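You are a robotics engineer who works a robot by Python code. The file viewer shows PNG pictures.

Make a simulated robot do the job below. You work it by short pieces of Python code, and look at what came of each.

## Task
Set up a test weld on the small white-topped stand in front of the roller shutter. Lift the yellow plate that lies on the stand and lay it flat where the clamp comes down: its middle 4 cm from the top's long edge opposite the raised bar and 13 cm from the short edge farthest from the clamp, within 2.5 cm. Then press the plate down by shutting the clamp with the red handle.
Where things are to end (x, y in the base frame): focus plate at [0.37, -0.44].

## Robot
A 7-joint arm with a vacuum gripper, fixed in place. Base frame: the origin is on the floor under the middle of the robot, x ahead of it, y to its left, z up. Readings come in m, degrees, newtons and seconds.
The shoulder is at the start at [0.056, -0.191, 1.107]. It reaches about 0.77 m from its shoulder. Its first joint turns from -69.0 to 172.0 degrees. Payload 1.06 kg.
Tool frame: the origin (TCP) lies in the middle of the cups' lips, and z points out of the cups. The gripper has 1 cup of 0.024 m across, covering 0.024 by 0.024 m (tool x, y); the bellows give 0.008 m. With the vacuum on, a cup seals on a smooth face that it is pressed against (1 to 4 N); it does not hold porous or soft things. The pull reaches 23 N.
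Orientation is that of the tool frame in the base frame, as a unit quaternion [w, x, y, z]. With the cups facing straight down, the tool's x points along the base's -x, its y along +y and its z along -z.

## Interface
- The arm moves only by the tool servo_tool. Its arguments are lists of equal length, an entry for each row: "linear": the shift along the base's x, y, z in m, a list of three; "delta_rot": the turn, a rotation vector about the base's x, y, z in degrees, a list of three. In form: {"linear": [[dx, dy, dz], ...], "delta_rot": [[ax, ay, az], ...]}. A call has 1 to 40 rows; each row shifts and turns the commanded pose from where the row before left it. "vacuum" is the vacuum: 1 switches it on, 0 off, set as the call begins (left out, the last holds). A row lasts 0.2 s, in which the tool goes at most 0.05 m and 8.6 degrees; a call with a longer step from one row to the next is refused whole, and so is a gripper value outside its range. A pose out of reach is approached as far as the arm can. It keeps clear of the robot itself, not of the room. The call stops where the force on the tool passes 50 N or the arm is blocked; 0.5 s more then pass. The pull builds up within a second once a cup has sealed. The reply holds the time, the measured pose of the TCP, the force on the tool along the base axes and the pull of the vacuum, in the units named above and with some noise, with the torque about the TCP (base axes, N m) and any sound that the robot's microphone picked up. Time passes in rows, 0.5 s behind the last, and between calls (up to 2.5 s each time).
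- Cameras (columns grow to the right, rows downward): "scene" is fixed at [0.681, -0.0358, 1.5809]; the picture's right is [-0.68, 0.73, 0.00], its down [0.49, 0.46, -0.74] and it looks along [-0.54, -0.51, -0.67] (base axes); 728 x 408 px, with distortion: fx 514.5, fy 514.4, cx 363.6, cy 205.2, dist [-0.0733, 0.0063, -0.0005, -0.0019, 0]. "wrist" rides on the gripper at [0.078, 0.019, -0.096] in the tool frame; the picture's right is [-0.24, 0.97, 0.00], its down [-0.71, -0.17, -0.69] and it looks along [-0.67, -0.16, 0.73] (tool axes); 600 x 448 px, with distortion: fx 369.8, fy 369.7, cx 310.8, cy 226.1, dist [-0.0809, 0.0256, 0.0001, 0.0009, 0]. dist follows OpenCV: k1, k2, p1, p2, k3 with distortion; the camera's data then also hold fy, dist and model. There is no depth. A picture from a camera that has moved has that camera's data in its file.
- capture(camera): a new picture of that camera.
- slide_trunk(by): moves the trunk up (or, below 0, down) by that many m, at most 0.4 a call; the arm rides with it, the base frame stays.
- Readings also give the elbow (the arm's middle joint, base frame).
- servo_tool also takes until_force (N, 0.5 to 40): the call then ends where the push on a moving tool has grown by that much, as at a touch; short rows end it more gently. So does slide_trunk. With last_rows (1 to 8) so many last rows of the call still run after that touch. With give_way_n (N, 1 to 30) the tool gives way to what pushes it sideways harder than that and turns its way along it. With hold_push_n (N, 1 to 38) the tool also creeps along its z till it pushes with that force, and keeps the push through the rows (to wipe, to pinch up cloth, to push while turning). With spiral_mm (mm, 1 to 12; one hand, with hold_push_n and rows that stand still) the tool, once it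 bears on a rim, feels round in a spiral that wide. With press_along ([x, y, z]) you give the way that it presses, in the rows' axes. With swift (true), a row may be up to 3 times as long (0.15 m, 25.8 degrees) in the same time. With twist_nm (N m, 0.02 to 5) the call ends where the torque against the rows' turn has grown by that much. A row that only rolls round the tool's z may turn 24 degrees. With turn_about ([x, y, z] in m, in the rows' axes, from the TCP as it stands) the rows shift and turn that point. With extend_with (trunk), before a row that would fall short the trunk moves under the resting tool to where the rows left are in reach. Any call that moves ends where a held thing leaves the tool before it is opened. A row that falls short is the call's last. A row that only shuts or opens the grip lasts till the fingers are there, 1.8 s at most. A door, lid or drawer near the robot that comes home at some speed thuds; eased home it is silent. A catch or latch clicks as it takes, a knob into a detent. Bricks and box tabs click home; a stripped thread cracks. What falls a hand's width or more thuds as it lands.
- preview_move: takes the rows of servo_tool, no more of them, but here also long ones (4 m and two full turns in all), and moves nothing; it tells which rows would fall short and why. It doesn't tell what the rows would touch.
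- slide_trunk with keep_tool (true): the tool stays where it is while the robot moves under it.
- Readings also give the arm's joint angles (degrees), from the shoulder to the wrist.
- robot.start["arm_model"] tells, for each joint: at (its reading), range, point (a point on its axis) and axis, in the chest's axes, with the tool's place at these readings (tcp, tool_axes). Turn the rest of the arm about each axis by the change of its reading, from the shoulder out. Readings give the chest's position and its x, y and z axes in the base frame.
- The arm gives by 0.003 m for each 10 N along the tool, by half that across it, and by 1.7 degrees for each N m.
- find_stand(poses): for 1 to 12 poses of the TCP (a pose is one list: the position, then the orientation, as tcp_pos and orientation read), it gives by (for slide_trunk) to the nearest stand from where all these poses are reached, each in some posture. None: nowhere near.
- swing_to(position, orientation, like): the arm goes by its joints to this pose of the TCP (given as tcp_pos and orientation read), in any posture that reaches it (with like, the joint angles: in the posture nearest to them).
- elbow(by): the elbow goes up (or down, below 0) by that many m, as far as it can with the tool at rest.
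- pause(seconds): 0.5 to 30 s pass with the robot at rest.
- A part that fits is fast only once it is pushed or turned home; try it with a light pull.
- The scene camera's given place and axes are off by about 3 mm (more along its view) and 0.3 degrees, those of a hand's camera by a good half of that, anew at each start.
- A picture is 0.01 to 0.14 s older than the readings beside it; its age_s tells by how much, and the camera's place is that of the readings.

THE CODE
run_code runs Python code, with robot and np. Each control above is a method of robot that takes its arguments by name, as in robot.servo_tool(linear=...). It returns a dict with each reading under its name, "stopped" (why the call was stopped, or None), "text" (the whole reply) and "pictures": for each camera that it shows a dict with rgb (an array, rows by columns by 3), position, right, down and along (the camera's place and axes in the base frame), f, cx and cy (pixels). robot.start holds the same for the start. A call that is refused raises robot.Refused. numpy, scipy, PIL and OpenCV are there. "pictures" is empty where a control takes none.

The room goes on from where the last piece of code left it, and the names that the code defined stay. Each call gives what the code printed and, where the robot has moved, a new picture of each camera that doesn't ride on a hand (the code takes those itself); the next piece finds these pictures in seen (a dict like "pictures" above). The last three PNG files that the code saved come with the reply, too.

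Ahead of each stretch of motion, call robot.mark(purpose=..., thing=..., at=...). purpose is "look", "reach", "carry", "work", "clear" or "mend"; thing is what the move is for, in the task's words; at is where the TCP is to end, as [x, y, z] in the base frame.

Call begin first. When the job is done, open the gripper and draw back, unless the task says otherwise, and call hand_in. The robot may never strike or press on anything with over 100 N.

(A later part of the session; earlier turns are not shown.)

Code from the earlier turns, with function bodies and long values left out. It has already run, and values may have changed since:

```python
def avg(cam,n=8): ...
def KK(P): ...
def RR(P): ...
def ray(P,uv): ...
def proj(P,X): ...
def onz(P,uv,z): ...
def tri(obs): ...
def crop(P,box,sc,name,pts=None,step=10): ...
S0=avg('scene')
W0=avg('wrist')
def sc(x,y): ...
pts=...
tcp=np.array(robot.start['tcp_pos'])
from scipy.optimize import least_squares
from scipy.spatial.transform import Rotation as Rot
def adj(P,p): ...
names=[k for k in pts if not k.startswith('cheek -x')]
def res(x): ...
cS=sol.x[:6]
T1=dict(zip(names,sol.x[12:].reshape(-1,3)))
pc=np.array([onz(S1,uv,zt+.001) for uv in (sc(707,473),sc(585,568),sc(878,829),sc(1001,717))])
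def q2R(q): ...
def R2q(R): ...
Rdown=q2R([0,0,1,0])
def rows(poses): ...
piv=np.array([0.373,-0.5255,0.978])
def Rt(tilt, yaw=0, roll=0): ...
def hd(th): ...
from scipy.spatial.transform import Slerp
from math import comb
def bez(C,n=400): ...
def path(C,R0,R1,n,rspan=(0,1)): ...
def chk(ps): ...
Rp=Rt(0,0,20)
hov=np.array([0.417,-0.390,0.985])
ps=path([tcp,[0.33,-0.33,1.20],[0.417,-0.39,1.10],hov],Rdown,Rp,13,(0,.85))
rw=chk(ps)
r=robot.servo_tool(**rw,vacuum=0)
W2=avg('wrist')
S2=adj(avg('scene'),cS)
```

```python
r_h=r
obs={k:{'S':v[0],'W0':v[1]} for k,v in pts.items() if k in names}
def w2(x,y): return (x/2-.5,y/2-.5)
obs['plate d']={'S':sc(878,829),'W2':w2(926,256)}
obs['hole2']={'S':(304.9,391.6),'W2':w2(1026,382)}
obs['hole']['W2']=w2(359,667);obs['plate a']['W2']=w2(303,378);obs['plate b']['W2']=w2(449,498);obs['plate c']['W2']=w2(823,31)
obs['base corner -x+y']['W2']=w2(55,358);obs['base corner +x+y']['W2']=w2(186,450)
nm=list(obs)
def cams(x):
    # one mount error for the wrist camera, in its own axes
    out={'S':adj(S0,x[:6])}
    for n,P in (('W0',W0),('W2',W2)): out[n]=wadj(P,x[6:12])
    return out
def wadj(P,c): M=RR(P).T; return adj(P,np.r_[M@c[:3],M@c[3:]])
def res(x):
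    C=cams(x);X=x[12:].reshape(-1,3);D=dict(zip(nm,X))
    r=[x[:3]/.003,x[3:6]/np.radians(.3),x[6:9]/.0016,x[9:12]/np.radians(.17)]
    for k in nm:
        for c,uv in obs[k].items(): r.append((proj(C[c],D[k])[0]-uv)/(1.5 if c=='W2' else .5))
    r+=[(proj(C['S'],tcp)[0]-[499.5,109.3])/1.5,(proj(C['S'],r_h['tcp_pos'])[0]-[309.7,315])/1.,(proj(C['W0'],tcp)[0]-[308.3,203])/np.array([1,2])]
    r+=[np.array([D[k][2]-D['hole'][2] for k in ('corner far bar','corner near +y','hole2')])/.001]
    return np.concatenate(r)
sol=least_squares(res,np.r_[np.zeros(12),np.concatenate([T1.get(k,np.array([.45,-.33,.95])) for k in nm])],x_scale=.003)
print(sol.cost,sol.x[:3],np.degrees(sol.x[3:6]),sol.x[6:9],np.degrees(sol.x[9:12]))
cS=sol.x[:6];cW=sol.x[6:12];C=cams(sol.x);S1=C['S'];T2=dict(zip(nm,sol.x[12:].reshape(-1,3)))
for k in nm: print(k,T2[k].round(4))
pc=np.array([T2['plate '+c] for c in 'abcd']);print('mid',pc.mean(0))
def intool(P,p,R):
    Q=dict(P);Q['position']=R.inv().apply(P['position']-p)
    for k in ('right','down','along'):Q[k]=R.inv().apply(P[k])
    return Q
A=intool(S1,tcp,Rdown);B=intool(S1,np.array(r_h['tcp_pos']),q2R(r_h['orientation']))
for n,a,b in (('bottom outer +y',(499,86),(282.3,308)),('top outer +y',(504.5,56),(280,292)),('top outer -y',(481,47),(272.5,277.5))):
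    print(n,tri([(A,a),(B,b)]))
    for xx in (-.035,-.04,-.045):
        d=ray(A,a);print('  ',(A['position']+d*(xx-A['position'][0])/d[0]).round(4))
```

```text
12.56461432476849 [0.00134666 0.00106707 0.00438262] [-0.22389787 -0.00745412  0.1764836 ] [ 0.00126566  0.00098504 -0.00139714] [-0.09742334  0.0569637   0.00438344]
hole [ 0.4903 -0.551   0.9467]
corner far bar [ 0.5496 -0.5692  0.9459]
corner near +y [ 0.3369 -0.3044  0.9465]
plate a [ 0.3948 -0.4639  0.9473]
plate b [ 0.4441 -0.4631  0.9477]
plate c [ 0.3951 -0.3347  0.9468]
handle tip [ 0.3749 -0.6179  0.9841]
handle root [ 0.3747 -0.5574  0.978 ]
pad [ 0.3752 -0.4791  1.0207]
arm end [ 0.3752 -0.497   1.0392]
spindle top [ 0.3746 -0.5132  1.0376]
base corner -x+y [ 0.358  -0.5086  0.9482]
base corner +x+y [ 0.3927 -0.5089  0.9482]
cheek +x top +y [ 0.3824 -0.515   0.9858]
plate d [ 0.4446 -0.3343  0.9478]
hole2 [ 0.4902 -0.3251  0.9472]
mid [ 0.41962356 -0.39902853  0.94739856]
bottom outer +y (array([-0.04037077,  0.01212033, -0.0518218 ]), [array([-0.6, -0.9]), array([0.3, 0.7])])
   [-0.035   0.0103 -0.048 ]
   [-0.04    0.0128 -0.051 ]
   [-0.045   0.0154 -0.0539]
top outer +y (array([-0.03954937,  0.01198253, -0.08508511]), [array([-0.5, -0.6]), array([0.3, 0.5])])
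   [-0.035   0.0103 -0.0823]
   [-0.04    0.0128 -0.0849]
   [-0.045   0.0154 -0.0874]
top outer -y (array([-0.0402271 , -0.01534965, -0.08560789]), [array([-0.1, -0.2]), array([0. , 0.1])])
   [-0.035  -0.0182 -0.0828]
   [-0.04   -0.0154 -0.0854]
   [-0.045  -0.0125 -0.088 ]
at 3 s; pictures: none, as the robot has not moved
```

```python
robot.mark(purpose='reach',thing='yellow plate',at=[0.4196,-0.391,0.946])
lin=[[0.001,0,-0.005]]*3+[[0,0,-0.005]]*3+[[0,0,-0.003]]*6
r=robot.servo_tool(linear=lin,delta_rot=[[0,0,0]]*len(lin),vacuum=1,until_force=2.5);print(r['text'])
W3=wadj(avg('wrist',3),cW)
crop(W3,(0,0,600,448),2,'w.png',pts=proj(W3,list(T2.values())),step=50)
```

```text
time_s: 5.3
tcp_pos: [0.4199, -0.3901, 0.9506]
orientation: [-0.002, 0.175, 0.985, 0.001]
force: [0.6, 0.4, -0.7]
wrist_torque: [-0.01, -0.01, 0.02]
pull: 23.3
joint angles: [-5.4, 123.2, 6.0, 90.0, -58.4, 64.9, -156.1]
elbow: [0.165, -0.4433, 1.2371]
joints allow a turn about the tool's z of: [350.0, -20.0]
trunk travel left (down, up): [-0.401, 0.092]
chest position: [0.038, 0.0007, 1.1155]
chest axes: [[0.9071, 0.0, -0.4208], [0.0, 1.0, 0.0001], [0.4208, -0.0001, 0.9071]]
stopped in row 9: the force on the tool changed by as much as was asked; the commanded pose now lies on the row's line, as far along as the tool got
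at 5 s; pictures: scene, w.png
```

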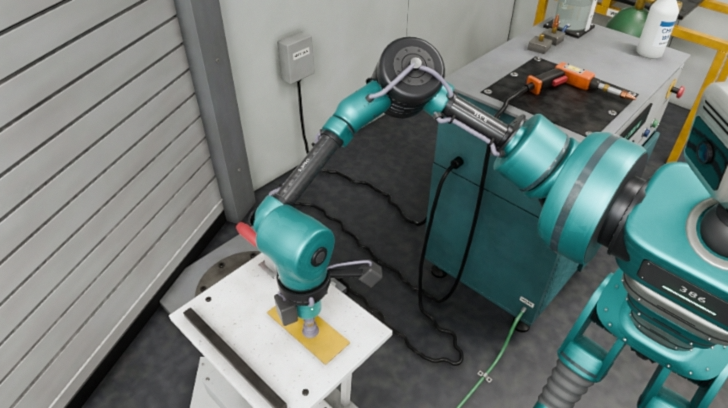

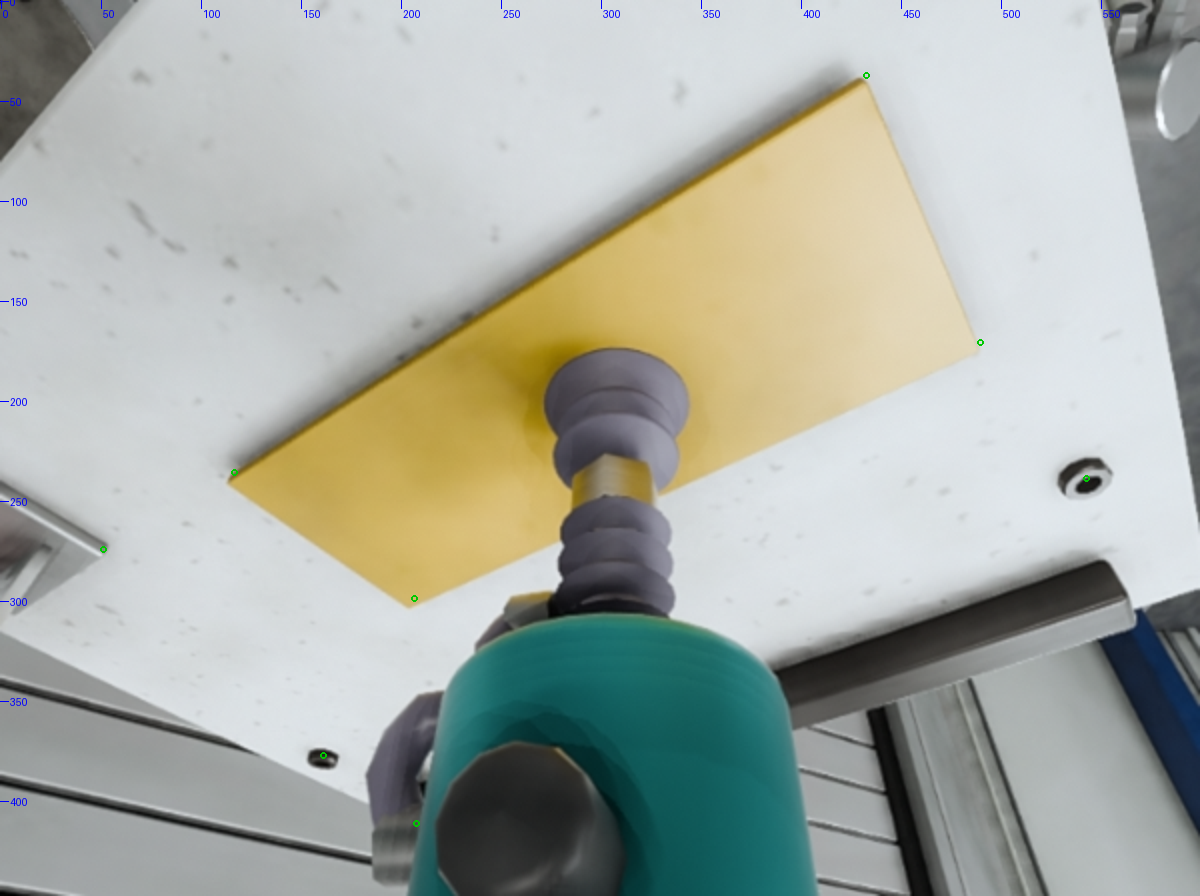

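```python
p0=np.array(r['tcp_pos']);pl=np.array([0.375,-0.427,0.957])
ps=path([p0,p0+[0,0,0.075],pl+[0,0.004,0.05],pl],Rp,Rp,9)
print(np.array([p for p,_ in ps]).round(3))
rw=chk(ps)
robot.mark(purpose='carry',thing='yellow plate',at=[0.375,-0.427,0.947])
r=robot.servo_tool(**rw);print(r['text'])
W4=wadj(avg('wrist',3),cW)
crop(W4,(0,0,600,448),2,'w.png',pts=proj(W4,list(T2.values())),step=50)
```

```text
[[ 0.42  -0.39   0.951]
 [ 0.42  -0.39   0.957]
 [ 0.419 -0.391  0.969]
 [ 0.416 -0.393  0.984]
 [ 0.407 -0.4    0.998]
 [ 0.393 -0.41   0.999]
 [ 0.382 -0.419  0.988]
 [ 0.377 -0.424  0.975]
 [ 0.375 -0.426  0.963]
 [ 0.375 -0.427  0.957]]
9 rows, max 0.0178 0.0 every row is in reach
time_s: 7.6
tcp_pos: [0.3749, -0.4269, 0.9565]
orientation: [-0.001, 0.175, 0.985, 0.001]
force: [-0.4, 0.2, -2.0]
wrist_torque: [0.03, 0.04, -0.04]
pull: 22.6
joint angles: [12.6, 113.9, -5.4, 94.2, -66.6, 71.3, -158.1]
elbow: [0.1061, -0.465, 1.2159]
joints allow a turn about the tool's z of: [360.0, -10.0]
trunk travel left (down, up): [-0.401, 0.092]
chest position: [0.0379, 0.0008, 1.1156]
chest axes: [[0.9072, 0.0, -0.4208], [0.0, 1.0, 0.0], [0.4208, 0.0, 0.9072]]
at 8 s; pictures: scene, w.png
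```

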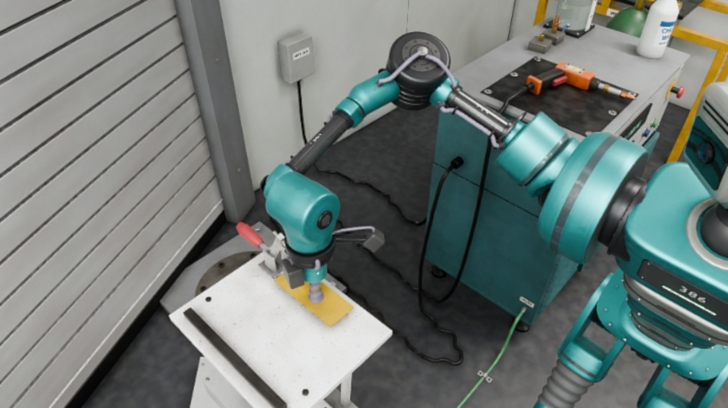

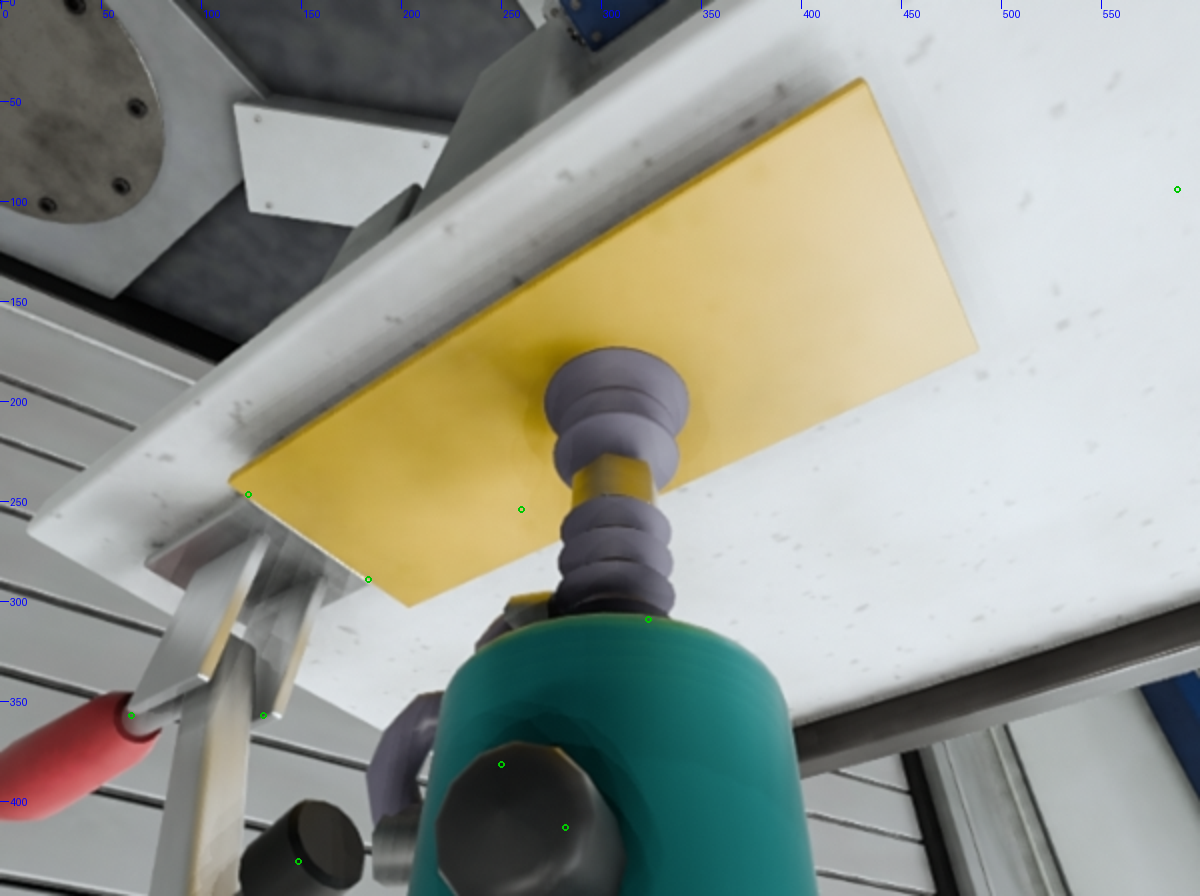

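```python
zp=r['tcp_pos'][2]
c4=np.array([onz(W4,w2(*p),zp) for p in ((229,482),(409,607),(980,350),(862,79))]);print(c4.round(4),c4.mean(0).round(4))
for p in ((30,530),(400,238),(760,8)): print('edge',onz(W4,w2(*p),0.946).round(4))
print('foot',onz(W4,w2(368,580),0.9485).round(4),onz(W4,w2(147,564),0.9485).round(4))
crop(W4,(0,220,220,448),5,'w.png')
```

```text
[[ 0.35   -0.4989  0.9565]
 [ 0.3986 -0.4989  0.9565]
 [ 0.3994 -0.3708  0.9565]
 [ 0.3494 -0.3713  0.9565]] [ 0.3743 -0.435   0.9565]
edge [ 0.3371 -0.5658  0.946 ]
edge [ 0.3353 -0.4406  0.946 ]
edge [ 0.3379 -0.3781  0.946 ]
foot [ 0.3926 -0.5089  0.9485] [ 0.3591 -0.5493  0.9485]
at 8 s; pictures: w.png
```

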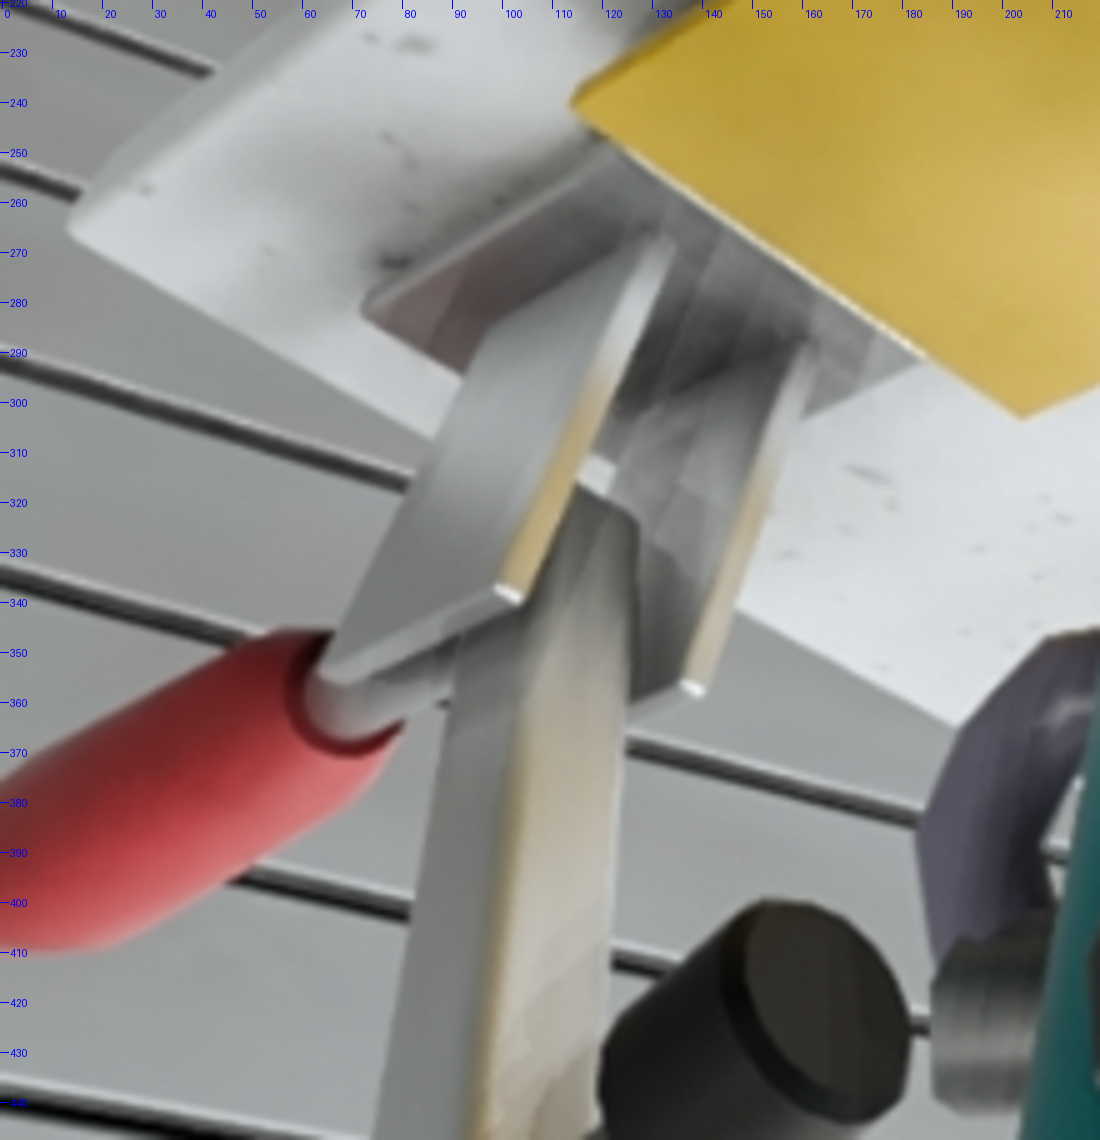

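```python
lin=[[0,0,-0.003]]*2+[[0,0,-0.002]]*5
r=robot.servo_tool(linear=lin,delta_rot=[[0,0,0]]*len(lin),until_force=3.5);print(r['text'])
W5=wadj(avg('wrist',3),cW)
crop(W5,(0,0,600,448),2,'w.png',step=50)
```

```text
time_s: 9.2
tcp_pos: [0.3752, -0.4274, 0.9488]
orientation: [-0.001, 0.175, 0.985, 0.0]
force: [-0.8, 0.1, -0.8]
wrist_torque: [-0.01, -0.01, 0.0]
pull: 22.8
joint angles: [11.5, 113.5, -5.2, 94.2, -67.2, 70.2, -157.9]
elbow: [0.1118, -0.4689, 1.2174]
joints allow a turn about the tool's z of: [360.0, -10.0]
trunk travel left (down, up): [-0.401, 0.092]
chest position: [0.0379, 0.0008, 1.1156]
chest axes: [[0.9072, 0.0, -0.4207], [0.0, 1.0, 0.0], [0.4207, 0.0, 0.9072]]
stopped in row 5: the force on the tool changed by as much as was asked; the commanded pose now lies on the row's line, as far along as the tool got
at 9 s; pictures: scene, w.png
```

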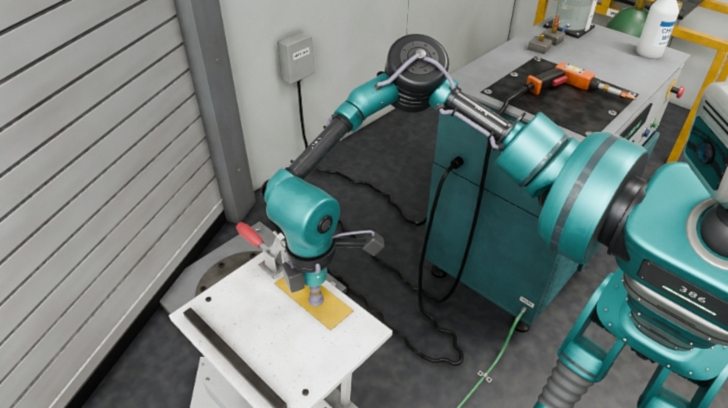

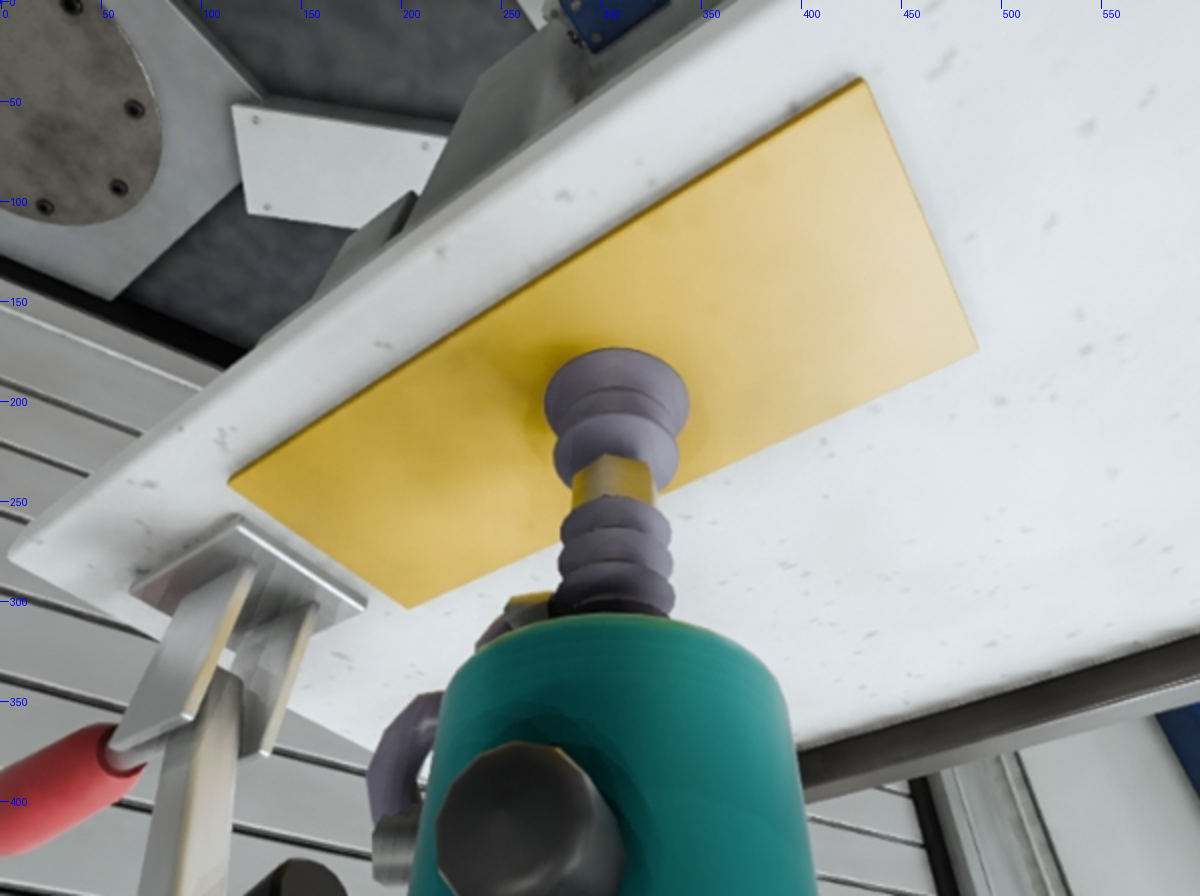

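```python
piv=np.array([0.375,-0.529,0.975])
Rh=Rt(68,0,68);tz=Rh.apply([0,0,1])
def hpose(th,d=0.019,rho=0.068,s=0.020):
    h=hd(th);n=np.cross(tz,h);n/=np.linalg.norm(n)
    if n@hd(th+90)<0:n=-n
    return piv+rho*h-d*n+s*tz
sph=[([0,0,-.004],.012),([0,0,-.02],.009),([0,0,-.035],.009),([0,0,-.06],.02),([0,0,-.075],.02),([0,0,-.10],.037),([0,0,-.13],.04),([0,0,-.18],.055),
     ([-.03,0,-.06],.018),([-.03,0,-.078],.018),([0,-.022,-.055],.01),([.085,.021,-.104],.024),([.055,.013,-.108],.014)]
def seg(p,a,b,r):
    a=np.array(a);b=np.array(b);t=np.clip((p-a)@(b-a)/((b-a)@(b-a)),0,1);return np.linalg.norm(p-a-t*(b-a))-r
def box(p,lo,hi): return np.linalg.norm(np.maximum(0,np.maximum(np.array(lo)-p,p-np.array(hi))))
def clear(p,R,th=5.8):
    o={'top':[],'foot':[],'arm':[],'handle':[]}
    a=hd(th+110.7);n=hd(th+200.7)
    for c,rr in sph:
        q=p+R.apply(c)
        o['top'].append(box(q,[.335,-.569,.93],[.55,-.304,.947])-rr)
        o['foot'].append(box(q,[.363,-.545,.94],[.387,-.513,.988])-rr)
        o['arm'].append(min(seg(q,piv,piv+.072*a,.007),seg(q,piv+.063*a-.016*n,piv+.063*a+.022*n,.008))-rr)
        o['handle'].append(seg(q,piv+.03*hd(th),piv+.082*hd(th),.01)-rr)
    return {k:(round(min(v),3),int(np.argmin(v))) for k,v in o.items()}
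p0=np.array(r['tcp_pos']);pin=hpose(5.8,d=0.029)
ps=path([p0,p0+[0,0.005,0.10],[0.25,-0.39,1.04],[0.25,-0.55,1.03],pin-0.16*tz,pin-0.09*tz,pin],Rp,Rh,18,(.1,.8))
for p,R in ps: print(p.round(3),clear(p,R))
sw=[(hpose(t),Rh) for t in np.arange(6,80,8)]
for (p,R),t in zip(sw,np.arange(6,80,8)): print(t,p.round(3),clear(p,R,t))
rw=chk(ps);chk(ps+sw);
```

```text
[ 0.375 -0.427  0.949] {'top': (np.float64(-0.006), 0), 'foot': (np.float64(0.057), 10), 'arm': (np.float64(0.015), 5), 'handle': (np.float64(0.094), 10)}
[ 0.375 -0.427  0.957] {'top': (np.float64(0.002), 0), 'foot': (np.float64(0.06), 10), 'arm': (np.float64(0.018), 10), 'handle': (np.float64(0.097), 10)}
[ 0.373 -0.426  0.97 ] {'top': (np.float64(0.015), 0), 'foot': (np.float64(0.066), 10), 'arm': (np.float64(0.018), 10), 'handle': (np.float64(0.102), 10)}
[ 0.367 -0.424  0.985] {'top': (np.float64(0.03), 0), 'foot': (np.float64(0.076), 10), 'arm': (np.float64(0.026), 10), 'handle': (np.float64(0.111), 10)}
[ 0.354 -0.424  1.002] {'top': (np.float64(0.047), 0), 'foot': (np.float64(0.079), 0), 'arm': (np.float64(0.034), 8), 'handle': (np.float64(0.117), 0)}
[ 0.336 -0.428  1.016] {'top': (np.float64(0.061), 0), 'foot': (np.float64(0.083), 0), 'arm': (np.float64(0.044), 8), 'handle': (np.float64(0.121), 0)}
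[ 0.314 -0.439  1.025] {'top': (np.float64(0.073), 0), 'foot': (np.float64(0.086), 0), 'arm': (np.float64(0.055), 0), 'handle': (np.float64(0.122), 0)}
[ 0.294 -0.458  1.028] {'top': (np.float64(0.083), 0), 'foot': (np.float64(0.088), 0), 'arm': (np.float64(0.067), 0), 'handle': (np.float64(0.119), 0)}
[ 0.278 -0.482  1.027] {'top': (np.float64(0.09), 0), 'foot': (np.float64(0.09), 0), 'arm': (np.float64(0.079), 0), 'handle': (np.float64(0.113), 0)}
[ 0.268 -0.51   1.023] {'top': (np.float64(0.093), 0), 'foot': (np.float64(0.093), 0), 'arm': (np.float64(0.09), 0), 'handle': (np.float64(0.107), 0)}
[ 0.265 -0.539  1.015] {'top': (np.float64(0.09), 0), 'foot': (np.float64(0.094), 0), 'arm': (np.float64(0.098), 0), 'handle': (np.float64(0.1), 0)}
[ 0.27  -0.565  1.005] {'top': (np.float64(0.079), 0), 'foot': (np.float64(0.088), 0), 'arm': (np.float64(0.099), 0), 'handle': (np.float64(0.09), 0)}
[ 0.286 -0.584  0.992] {'top': (np.float64(0.06), 0), 'foot': (np.float64(0.078), 0), 'arm': (np.float64(0.091), 0), 'handle': (np.float64(0.071), 0)}
[ 0.307 -0.594  0.98 ] {'top': (np.float64(0.041), 0), 'foot': (np.float64(0.065), 0), 'arm': (np.float64(0.078), 0), 'handle': (np.float64(0.049), 0)}
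[ 0.328 -0.598  0.97 ] {'top': (np.float64(0.027), 0), 'foot': (np.float64(0.053), 0), 'arm': (np.float64(0.066), 0), 'handle': (np.float64(0.029), 0)}
[ 0.347 -0.599  0.962] {'top': (np.float64(0.022), 0), 'foot': (np.float64(0.045), 0), 'arm': (np.float64(0.058), 0), 'handle': (np.float64(0.014), 0)}
[ 0.363 -0.599  0.955] {'top': (np.float64(0.02), 0), 'foot': (np.float64(0.042), 0), 'arm': (np.float64(0.055), 0), 'handle': (np.float64(0.007), 0)}
[ 0.375 -0.599  0.951] {'top': (np.float64(0.019), 0), 'foot': (np.float64(0.042), 0), 'arm': (np.float64(0.055), 0), 'handle': (np.float64(0.008), 0)}
[ 0.383 -0.599  0.948] {'top': (np.float64(0.018), 0), 'foot': (np.float64(0.042), 0), 'arm': (np.float64(0.056), 0), 'handle': (np.float64(0.01), 1)}
6 [ 0.386 -0.598  0.957] {'top': (np.float64(0.02), 0), 'foot': (np.float64(0.041), 0), 'arm': (np.float64(0.053), 0), 'handle': (np.float64(-0.0), 1)}
14 [ 0.387 -0.599  0.967] {'top': (np.float64(0.025), 0), 'foot': (np.float64(0.042), 0), 'arm': (np.float64(0.052), 0), 'handle': (np.float64(0.0), 1)}
22 [ 0.387 -0.599  0.976] {'top': (np.float64(0.031), 0), 'foot': (np.float64(0.042), 0), 'arm': (np.float64(0.051), 0), 'handle': (np.float64(-0.0), 1)}
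30 [ 0.387 -0.597  0.986] {'top': (np.float64(0.037), 0), 'foot': (np.float64(0.04), 0), 'arm': (np.float64(0.051), 0), 'handle': (np.float64(0.0), 1)}
38 [ 0.388 -0.594  0.995] {'top': (np.float64(0.043), 0), 'foot': (np.float64(0.037), 0), 'arm': (np.float64(0.05), 0), 'handle': (np.float64(0.0), 1)}
46 [ 0.388 -0.589  1.004] {'top': (np.float64(0.05), 0), 'foot': (np.float64(0.036), 0), 'arm': (np.float64(0.049), 0), 'handle': (np.float64(0.0), 1)}
54 [ 0.389 -0.584  1.012] {'top': (np.float64(0.056), 0), 'foot': (np.float64(0.034), 0), 'arm': (np.float64(0.049), 0), 'handle': (np.float64(-0.0), 1)}
62 [ 0.39  -0.577  1.019] {'top': (np.float64(0.062), 0), 'foot': (np.float64(0.034), 0), 'arm': (np.float64(0.048), 0), 'handle': (np.float64(-0.0), 1)}
70 [ 0.391 -0.57   1.025] {'top': (np.float64(0.067), 0), 'foot': (np.float64(0.034), 0), 'arm': (np.float64(0.048), 0), 'handle': (np.float64(-0.0), 1)}
78 [ 0.392 -0.562  1.03 ] {'top': (np.float64(0.073), 0), 'foot': (np.float64(0.035), 0), 'arm': (np.float64(0.048), 0), 'handle': (np.float64(0.0), 1)}
18 rows, max 0.0298 8.9 every row is in reach
28 rows, max 0.0298 8.9 every row is in reach
at 9 s; pictures: scene
```

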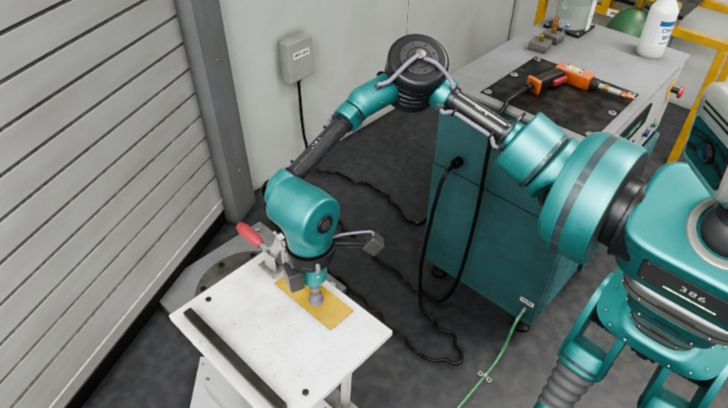

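```python
pin=hpose(5.8,d=0.030)
ps=path([p0,p0+[0,0.005,0.10],[0.26,-0.39,1.04],[0.26,-0.55,1.03],pin-0.15*tz,pin-0.08*tz,pin],Rp,Rh,19,(.08,.82))
print(min(min(v[0] for v in clear(p,R).values()) for p,R in ps[2:]))
rw=chk(ps)
robot.mark(purpose='clear',thing='yellow plate',at=p0.tolist())
r=robot.servo_tool(linear=[[0,0,0]],delta_rot=[[0,0,0]],vacuum=0);print(r['pull'],r['force'])
if r['pull']>1.5:
    r=robot.pause(seconds=0.5);print(r['pull'])
assert r['pull']<1.5
robot.mark(purpose='reach',thing='red handle of the clamp',at=pin.tolist())
r=robot.servo_tool(**rw);print(r['text'],pin,R2q(Rh))
W6=wadj(avg('wrist',4),cW);S6=adj(avg('scene',4),cS)
hp=[piv+a*hd(5.8) for a in (0,.029,.068,.089)]
crop(W6,(0,0,600,448),2,'w.png',pts=proj(W6,hp),step=50)
crop(S6,(190,150,400,360),5,'s.png',pts=proj(S6,hp+[r['tcp_pos']]))
```

```text
0.008
19 rows, max 0.0274 8.0 every row is in reach
0.1 [0.8, -0.2, -0.2]
time_s: 14.1
tcp_pos: [0.3821, -0.5996, 0.9462]
orientation: [0.465, 0.463, 0.687, 0.315]
force: [0.5, 0.2, -0.3]
wrist_torque: [-0.02, -0.02, 0.02]
pull: 0.1
joint angles: [165.5, 123.9, -131.1, 80.6, -61.4, 39.0, -173.1]
elbow: [-0.0254, -0.4526, 0.9779]
joints allow a turn about the tool's z of: [360.0, 0.0]
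trunk travel left (down, up): [-0.401, 0.092]
chest position: [0.0377, 0.0008, 1.116]
chest axes: [[0.9076, 0.0, -0.4199], [0.0, 1.0, 0.0], [0.4199, 0.0, 0.9076]] [ 0.38235499 -0.59946484  0.94668673] [np.float64(0.46359192728339377), np.float64(0.46359192728339377), np.float64(0.687303296707956), np.float64(0.31269670329204413)]
at 14 s; pictures: scene, w.png, s.png
```

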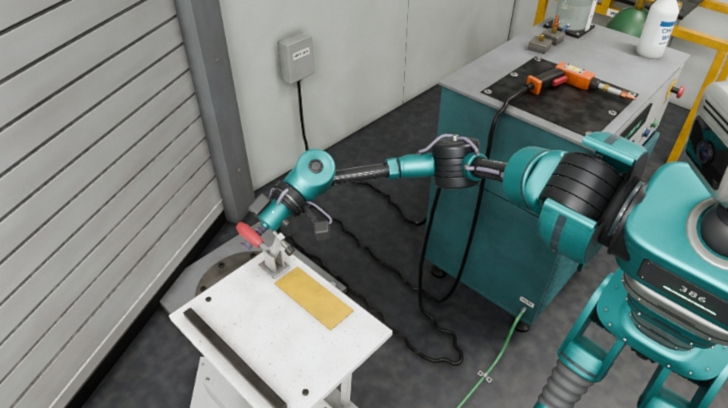

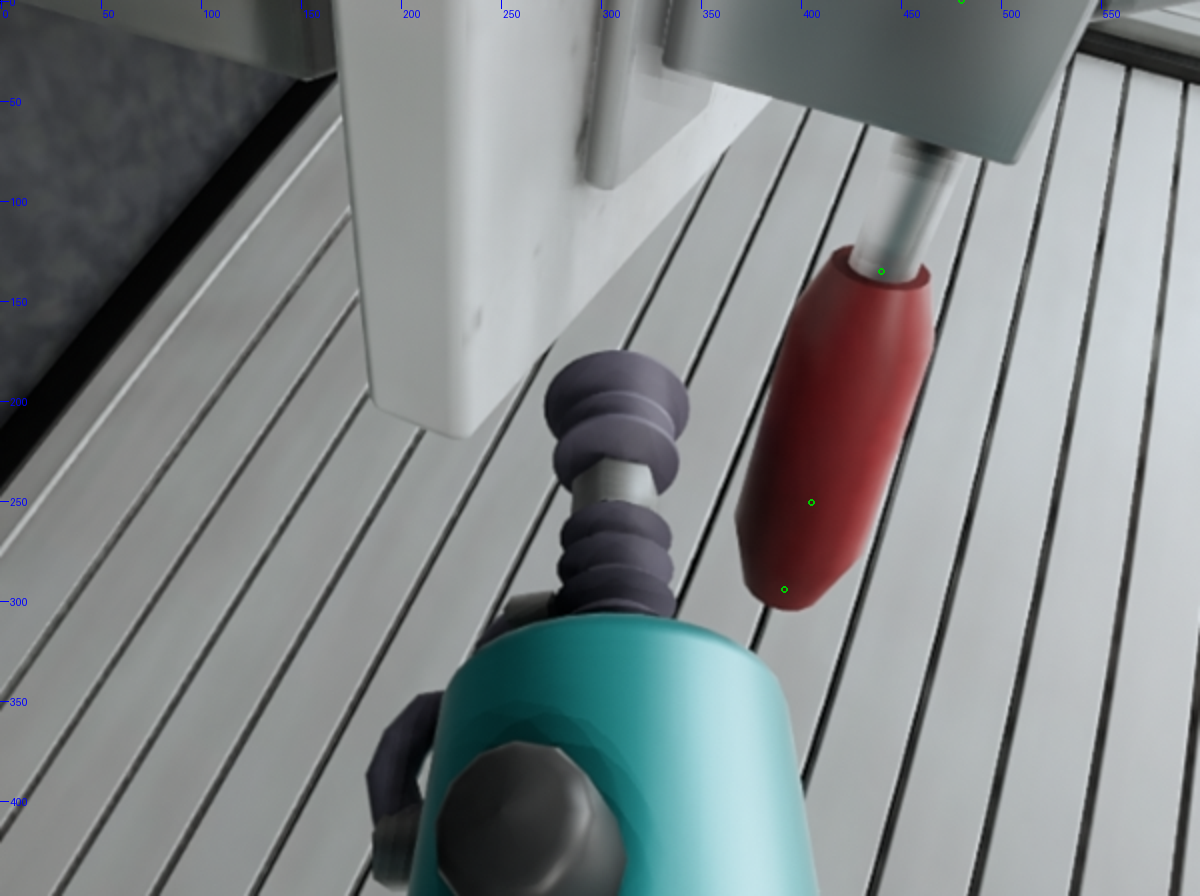

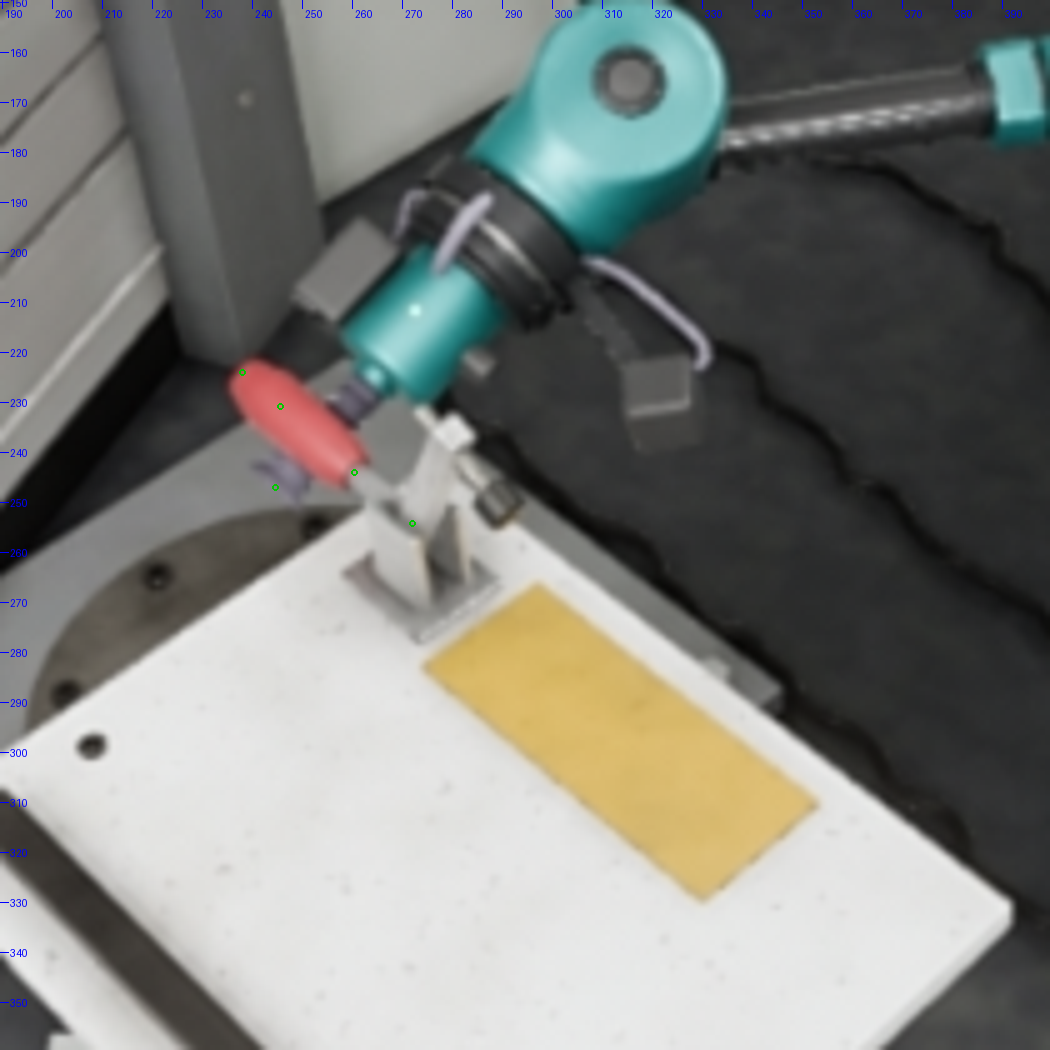

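```python
ths=np.r_[5.8,np.arange(9,73,3.5)]
def Rsw(t): return Rt(68,0,68+14*np.clip((t-2)/50,0,1))
ps=[(pin,Rh),((pin+hpose(5.8))/2,Rt(68,0,68.5))]+[(hpose(t),Rsw(t)) for t in ths]
rw=chk(ps);print(ths[-1],ps[-1][0])
robot.mark(purpose='work',thing='red handle of the clamp',at=ps[-1][0].tolist())
r=robot.servo_tool(**rw,until_force=15);print(r['text'])
def hang(S):
    im=S['rgb'].astype(int);m=(im[...,0]>im[...,1]+50)&(im[...,0]>im[...,2]+50);m[:150]=0;m[:,330:]=0;m[270:]=0
    v,u=np.nonzero(m);d=ray(S,(u.mean(),v.mean()));X=S['position']+d*(piv[0]-S['position'][0])/d[0]-piv
    return np.degrees(np.arctan2(X[2],-X[1])).round(1),np.linalg.norm(X).round(4),len(u)
W7=wadj(avg('wrist',4),cW);S7=adj(avg('scene',4),cS)
print(hang(S6),hang(S7))
hp=[piv+a*hd(hang(S7)[0]) for a in (0,.029,.068,.089)]
crop(W7,(0,0,600,448),2,'w.png',pts=proj(W7,hp),step=50)
crop(S7,(210,150,370,340),6,'s.png',pts=proj(S7,hp+[r['tcp_pos']]))
```

```text
21 rows, max 0.0055 1.0 every row is in reach
72.0 [ 0.39118978 -0.56794402  1.02635362]
time_s: 18.7
tcp_pos: [0.3914, -0.5673, 1.026]
orientation: [0.422, 0.544, 0.626, 0.366]
force: [0.4, -0.7, -0.2]
wrist_torque: [0.02, -0.01, 0.03]
pull: 0.1
joint angles: [145.7, 117.2, -112.8, 91.0, -63.6, 36.0, -141.6]
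elbow: [-0.0347, -0.4707, 1.0401]
joints allow a turn about the tool's z of: [360.0, -30.0]
trunk travel left (down, up): [-0.401, 0.092]
chest position: [0.0379, 0.0001, 1.1141]
chest axes: [[0.9063, 0.0, -0.4226], [0.0, 1.0, 0.0001], [0.4226, -0.0001, 0.9063]]
(np.float64(5.5), np.float64(0.0599), 344) (np.float64(71.0), np.float64(0.0617), 433)
at 19 s; pictures: scene, w.png, s.png
```

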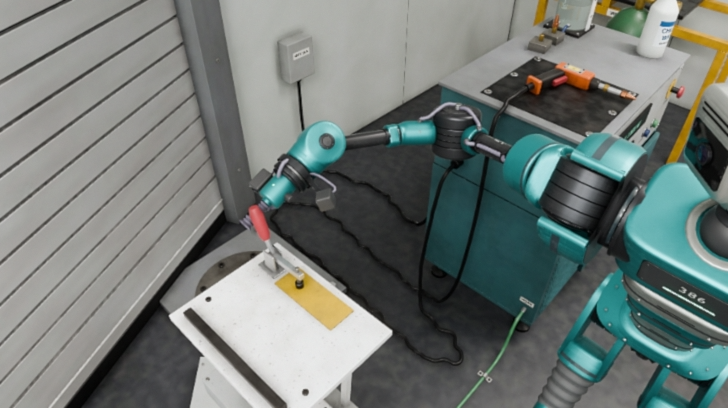

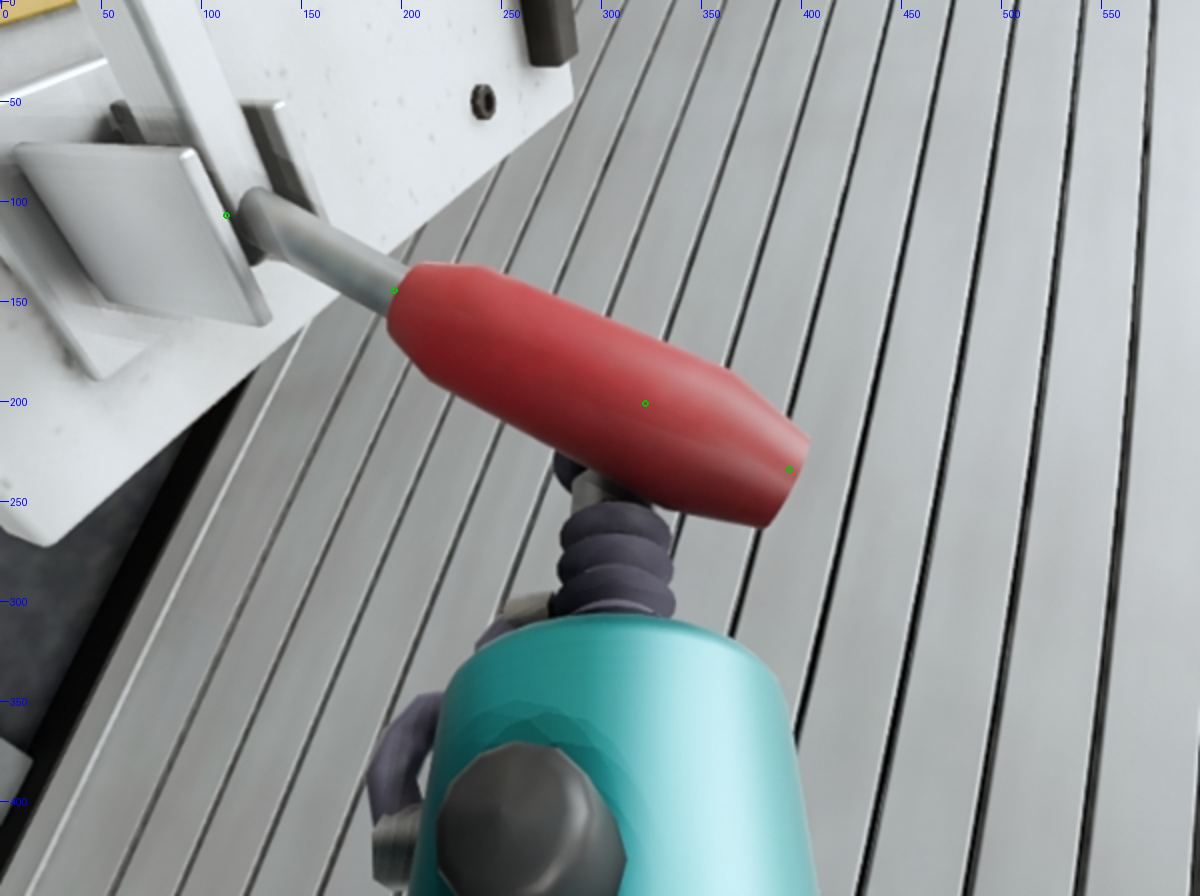

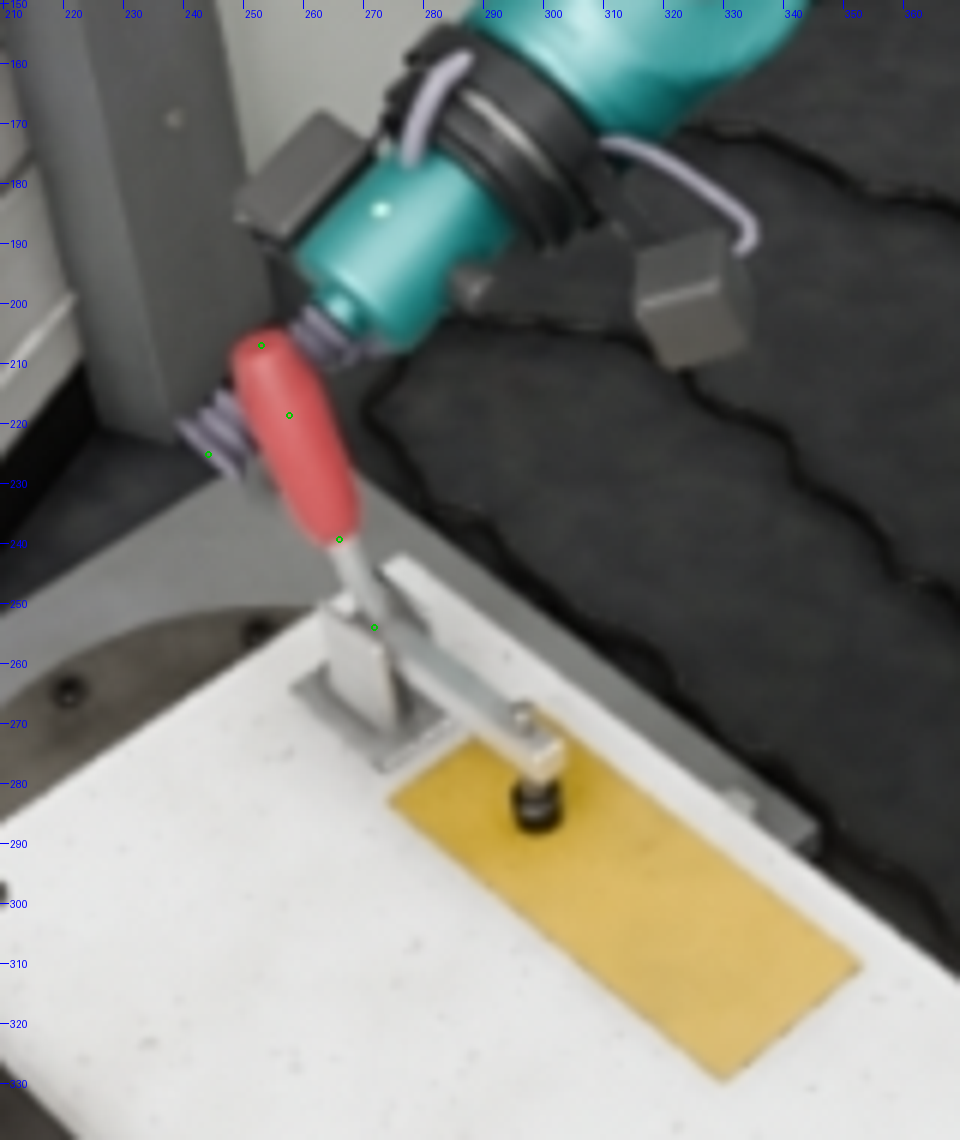

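```python
ths=np.arange(72,86,1.5)
ps=[(hpose(t),Rsw(t)) for t in ths]
rw=rows(ps)
robot.mark(purpose='work',thing='red handle of the clamp',at=hpose(76).tolist())
r=robot.servo_tool(**rw,until_force=12);print(r['text'])
W8=wadj(avg('wrist',4),cW);S8=adj(avg('scene',4),cS)
print(hang(S8))
crop(W8,(0,0,600,448),2,'w.png',pts=proj(W8,hp),step=50)
crop(S8,(210,150,370,340),6,'s.png',pts=proj(S8,hp+[r['tcp_pos']]))
```

```text
time_s: 20.4
tcp_pos: [0.3912, -0.5666, 1.028]
orientation: [0.422, 0.544, 0.625, 0.367]
force: [-1.8, -4.5, -4.3]
wrist_torque: [0.04, -0.1, 0.09]
pull: 0.0
joint angles: [145.1, 117.3, -112.1, 91.7, -63.8, 35.7, -141.0]
elbow: [-0.0345, -0.4728, 1.0423]
joints allow a turn about the tool's z of: [360.0, -30.0]
trunk travel left (down, up): [-0.4, 0.093]
chest position: [0.0378, -0.0004, 1.1141]
chest axes: [[0.9064, 0.0003, -0.4225], [0.0, 1.0, 0.0006], [0.4225, -0.0005, 0.9064]]
stopped in row 6: the force on the tool changed by as much as was asked; the commanded pose now lies on the row's line, as far along as the tool got
(np.float64(71.0), np.float64(0.0618), 434)
at 20 s; pictures: scene, w.png, s.png
```

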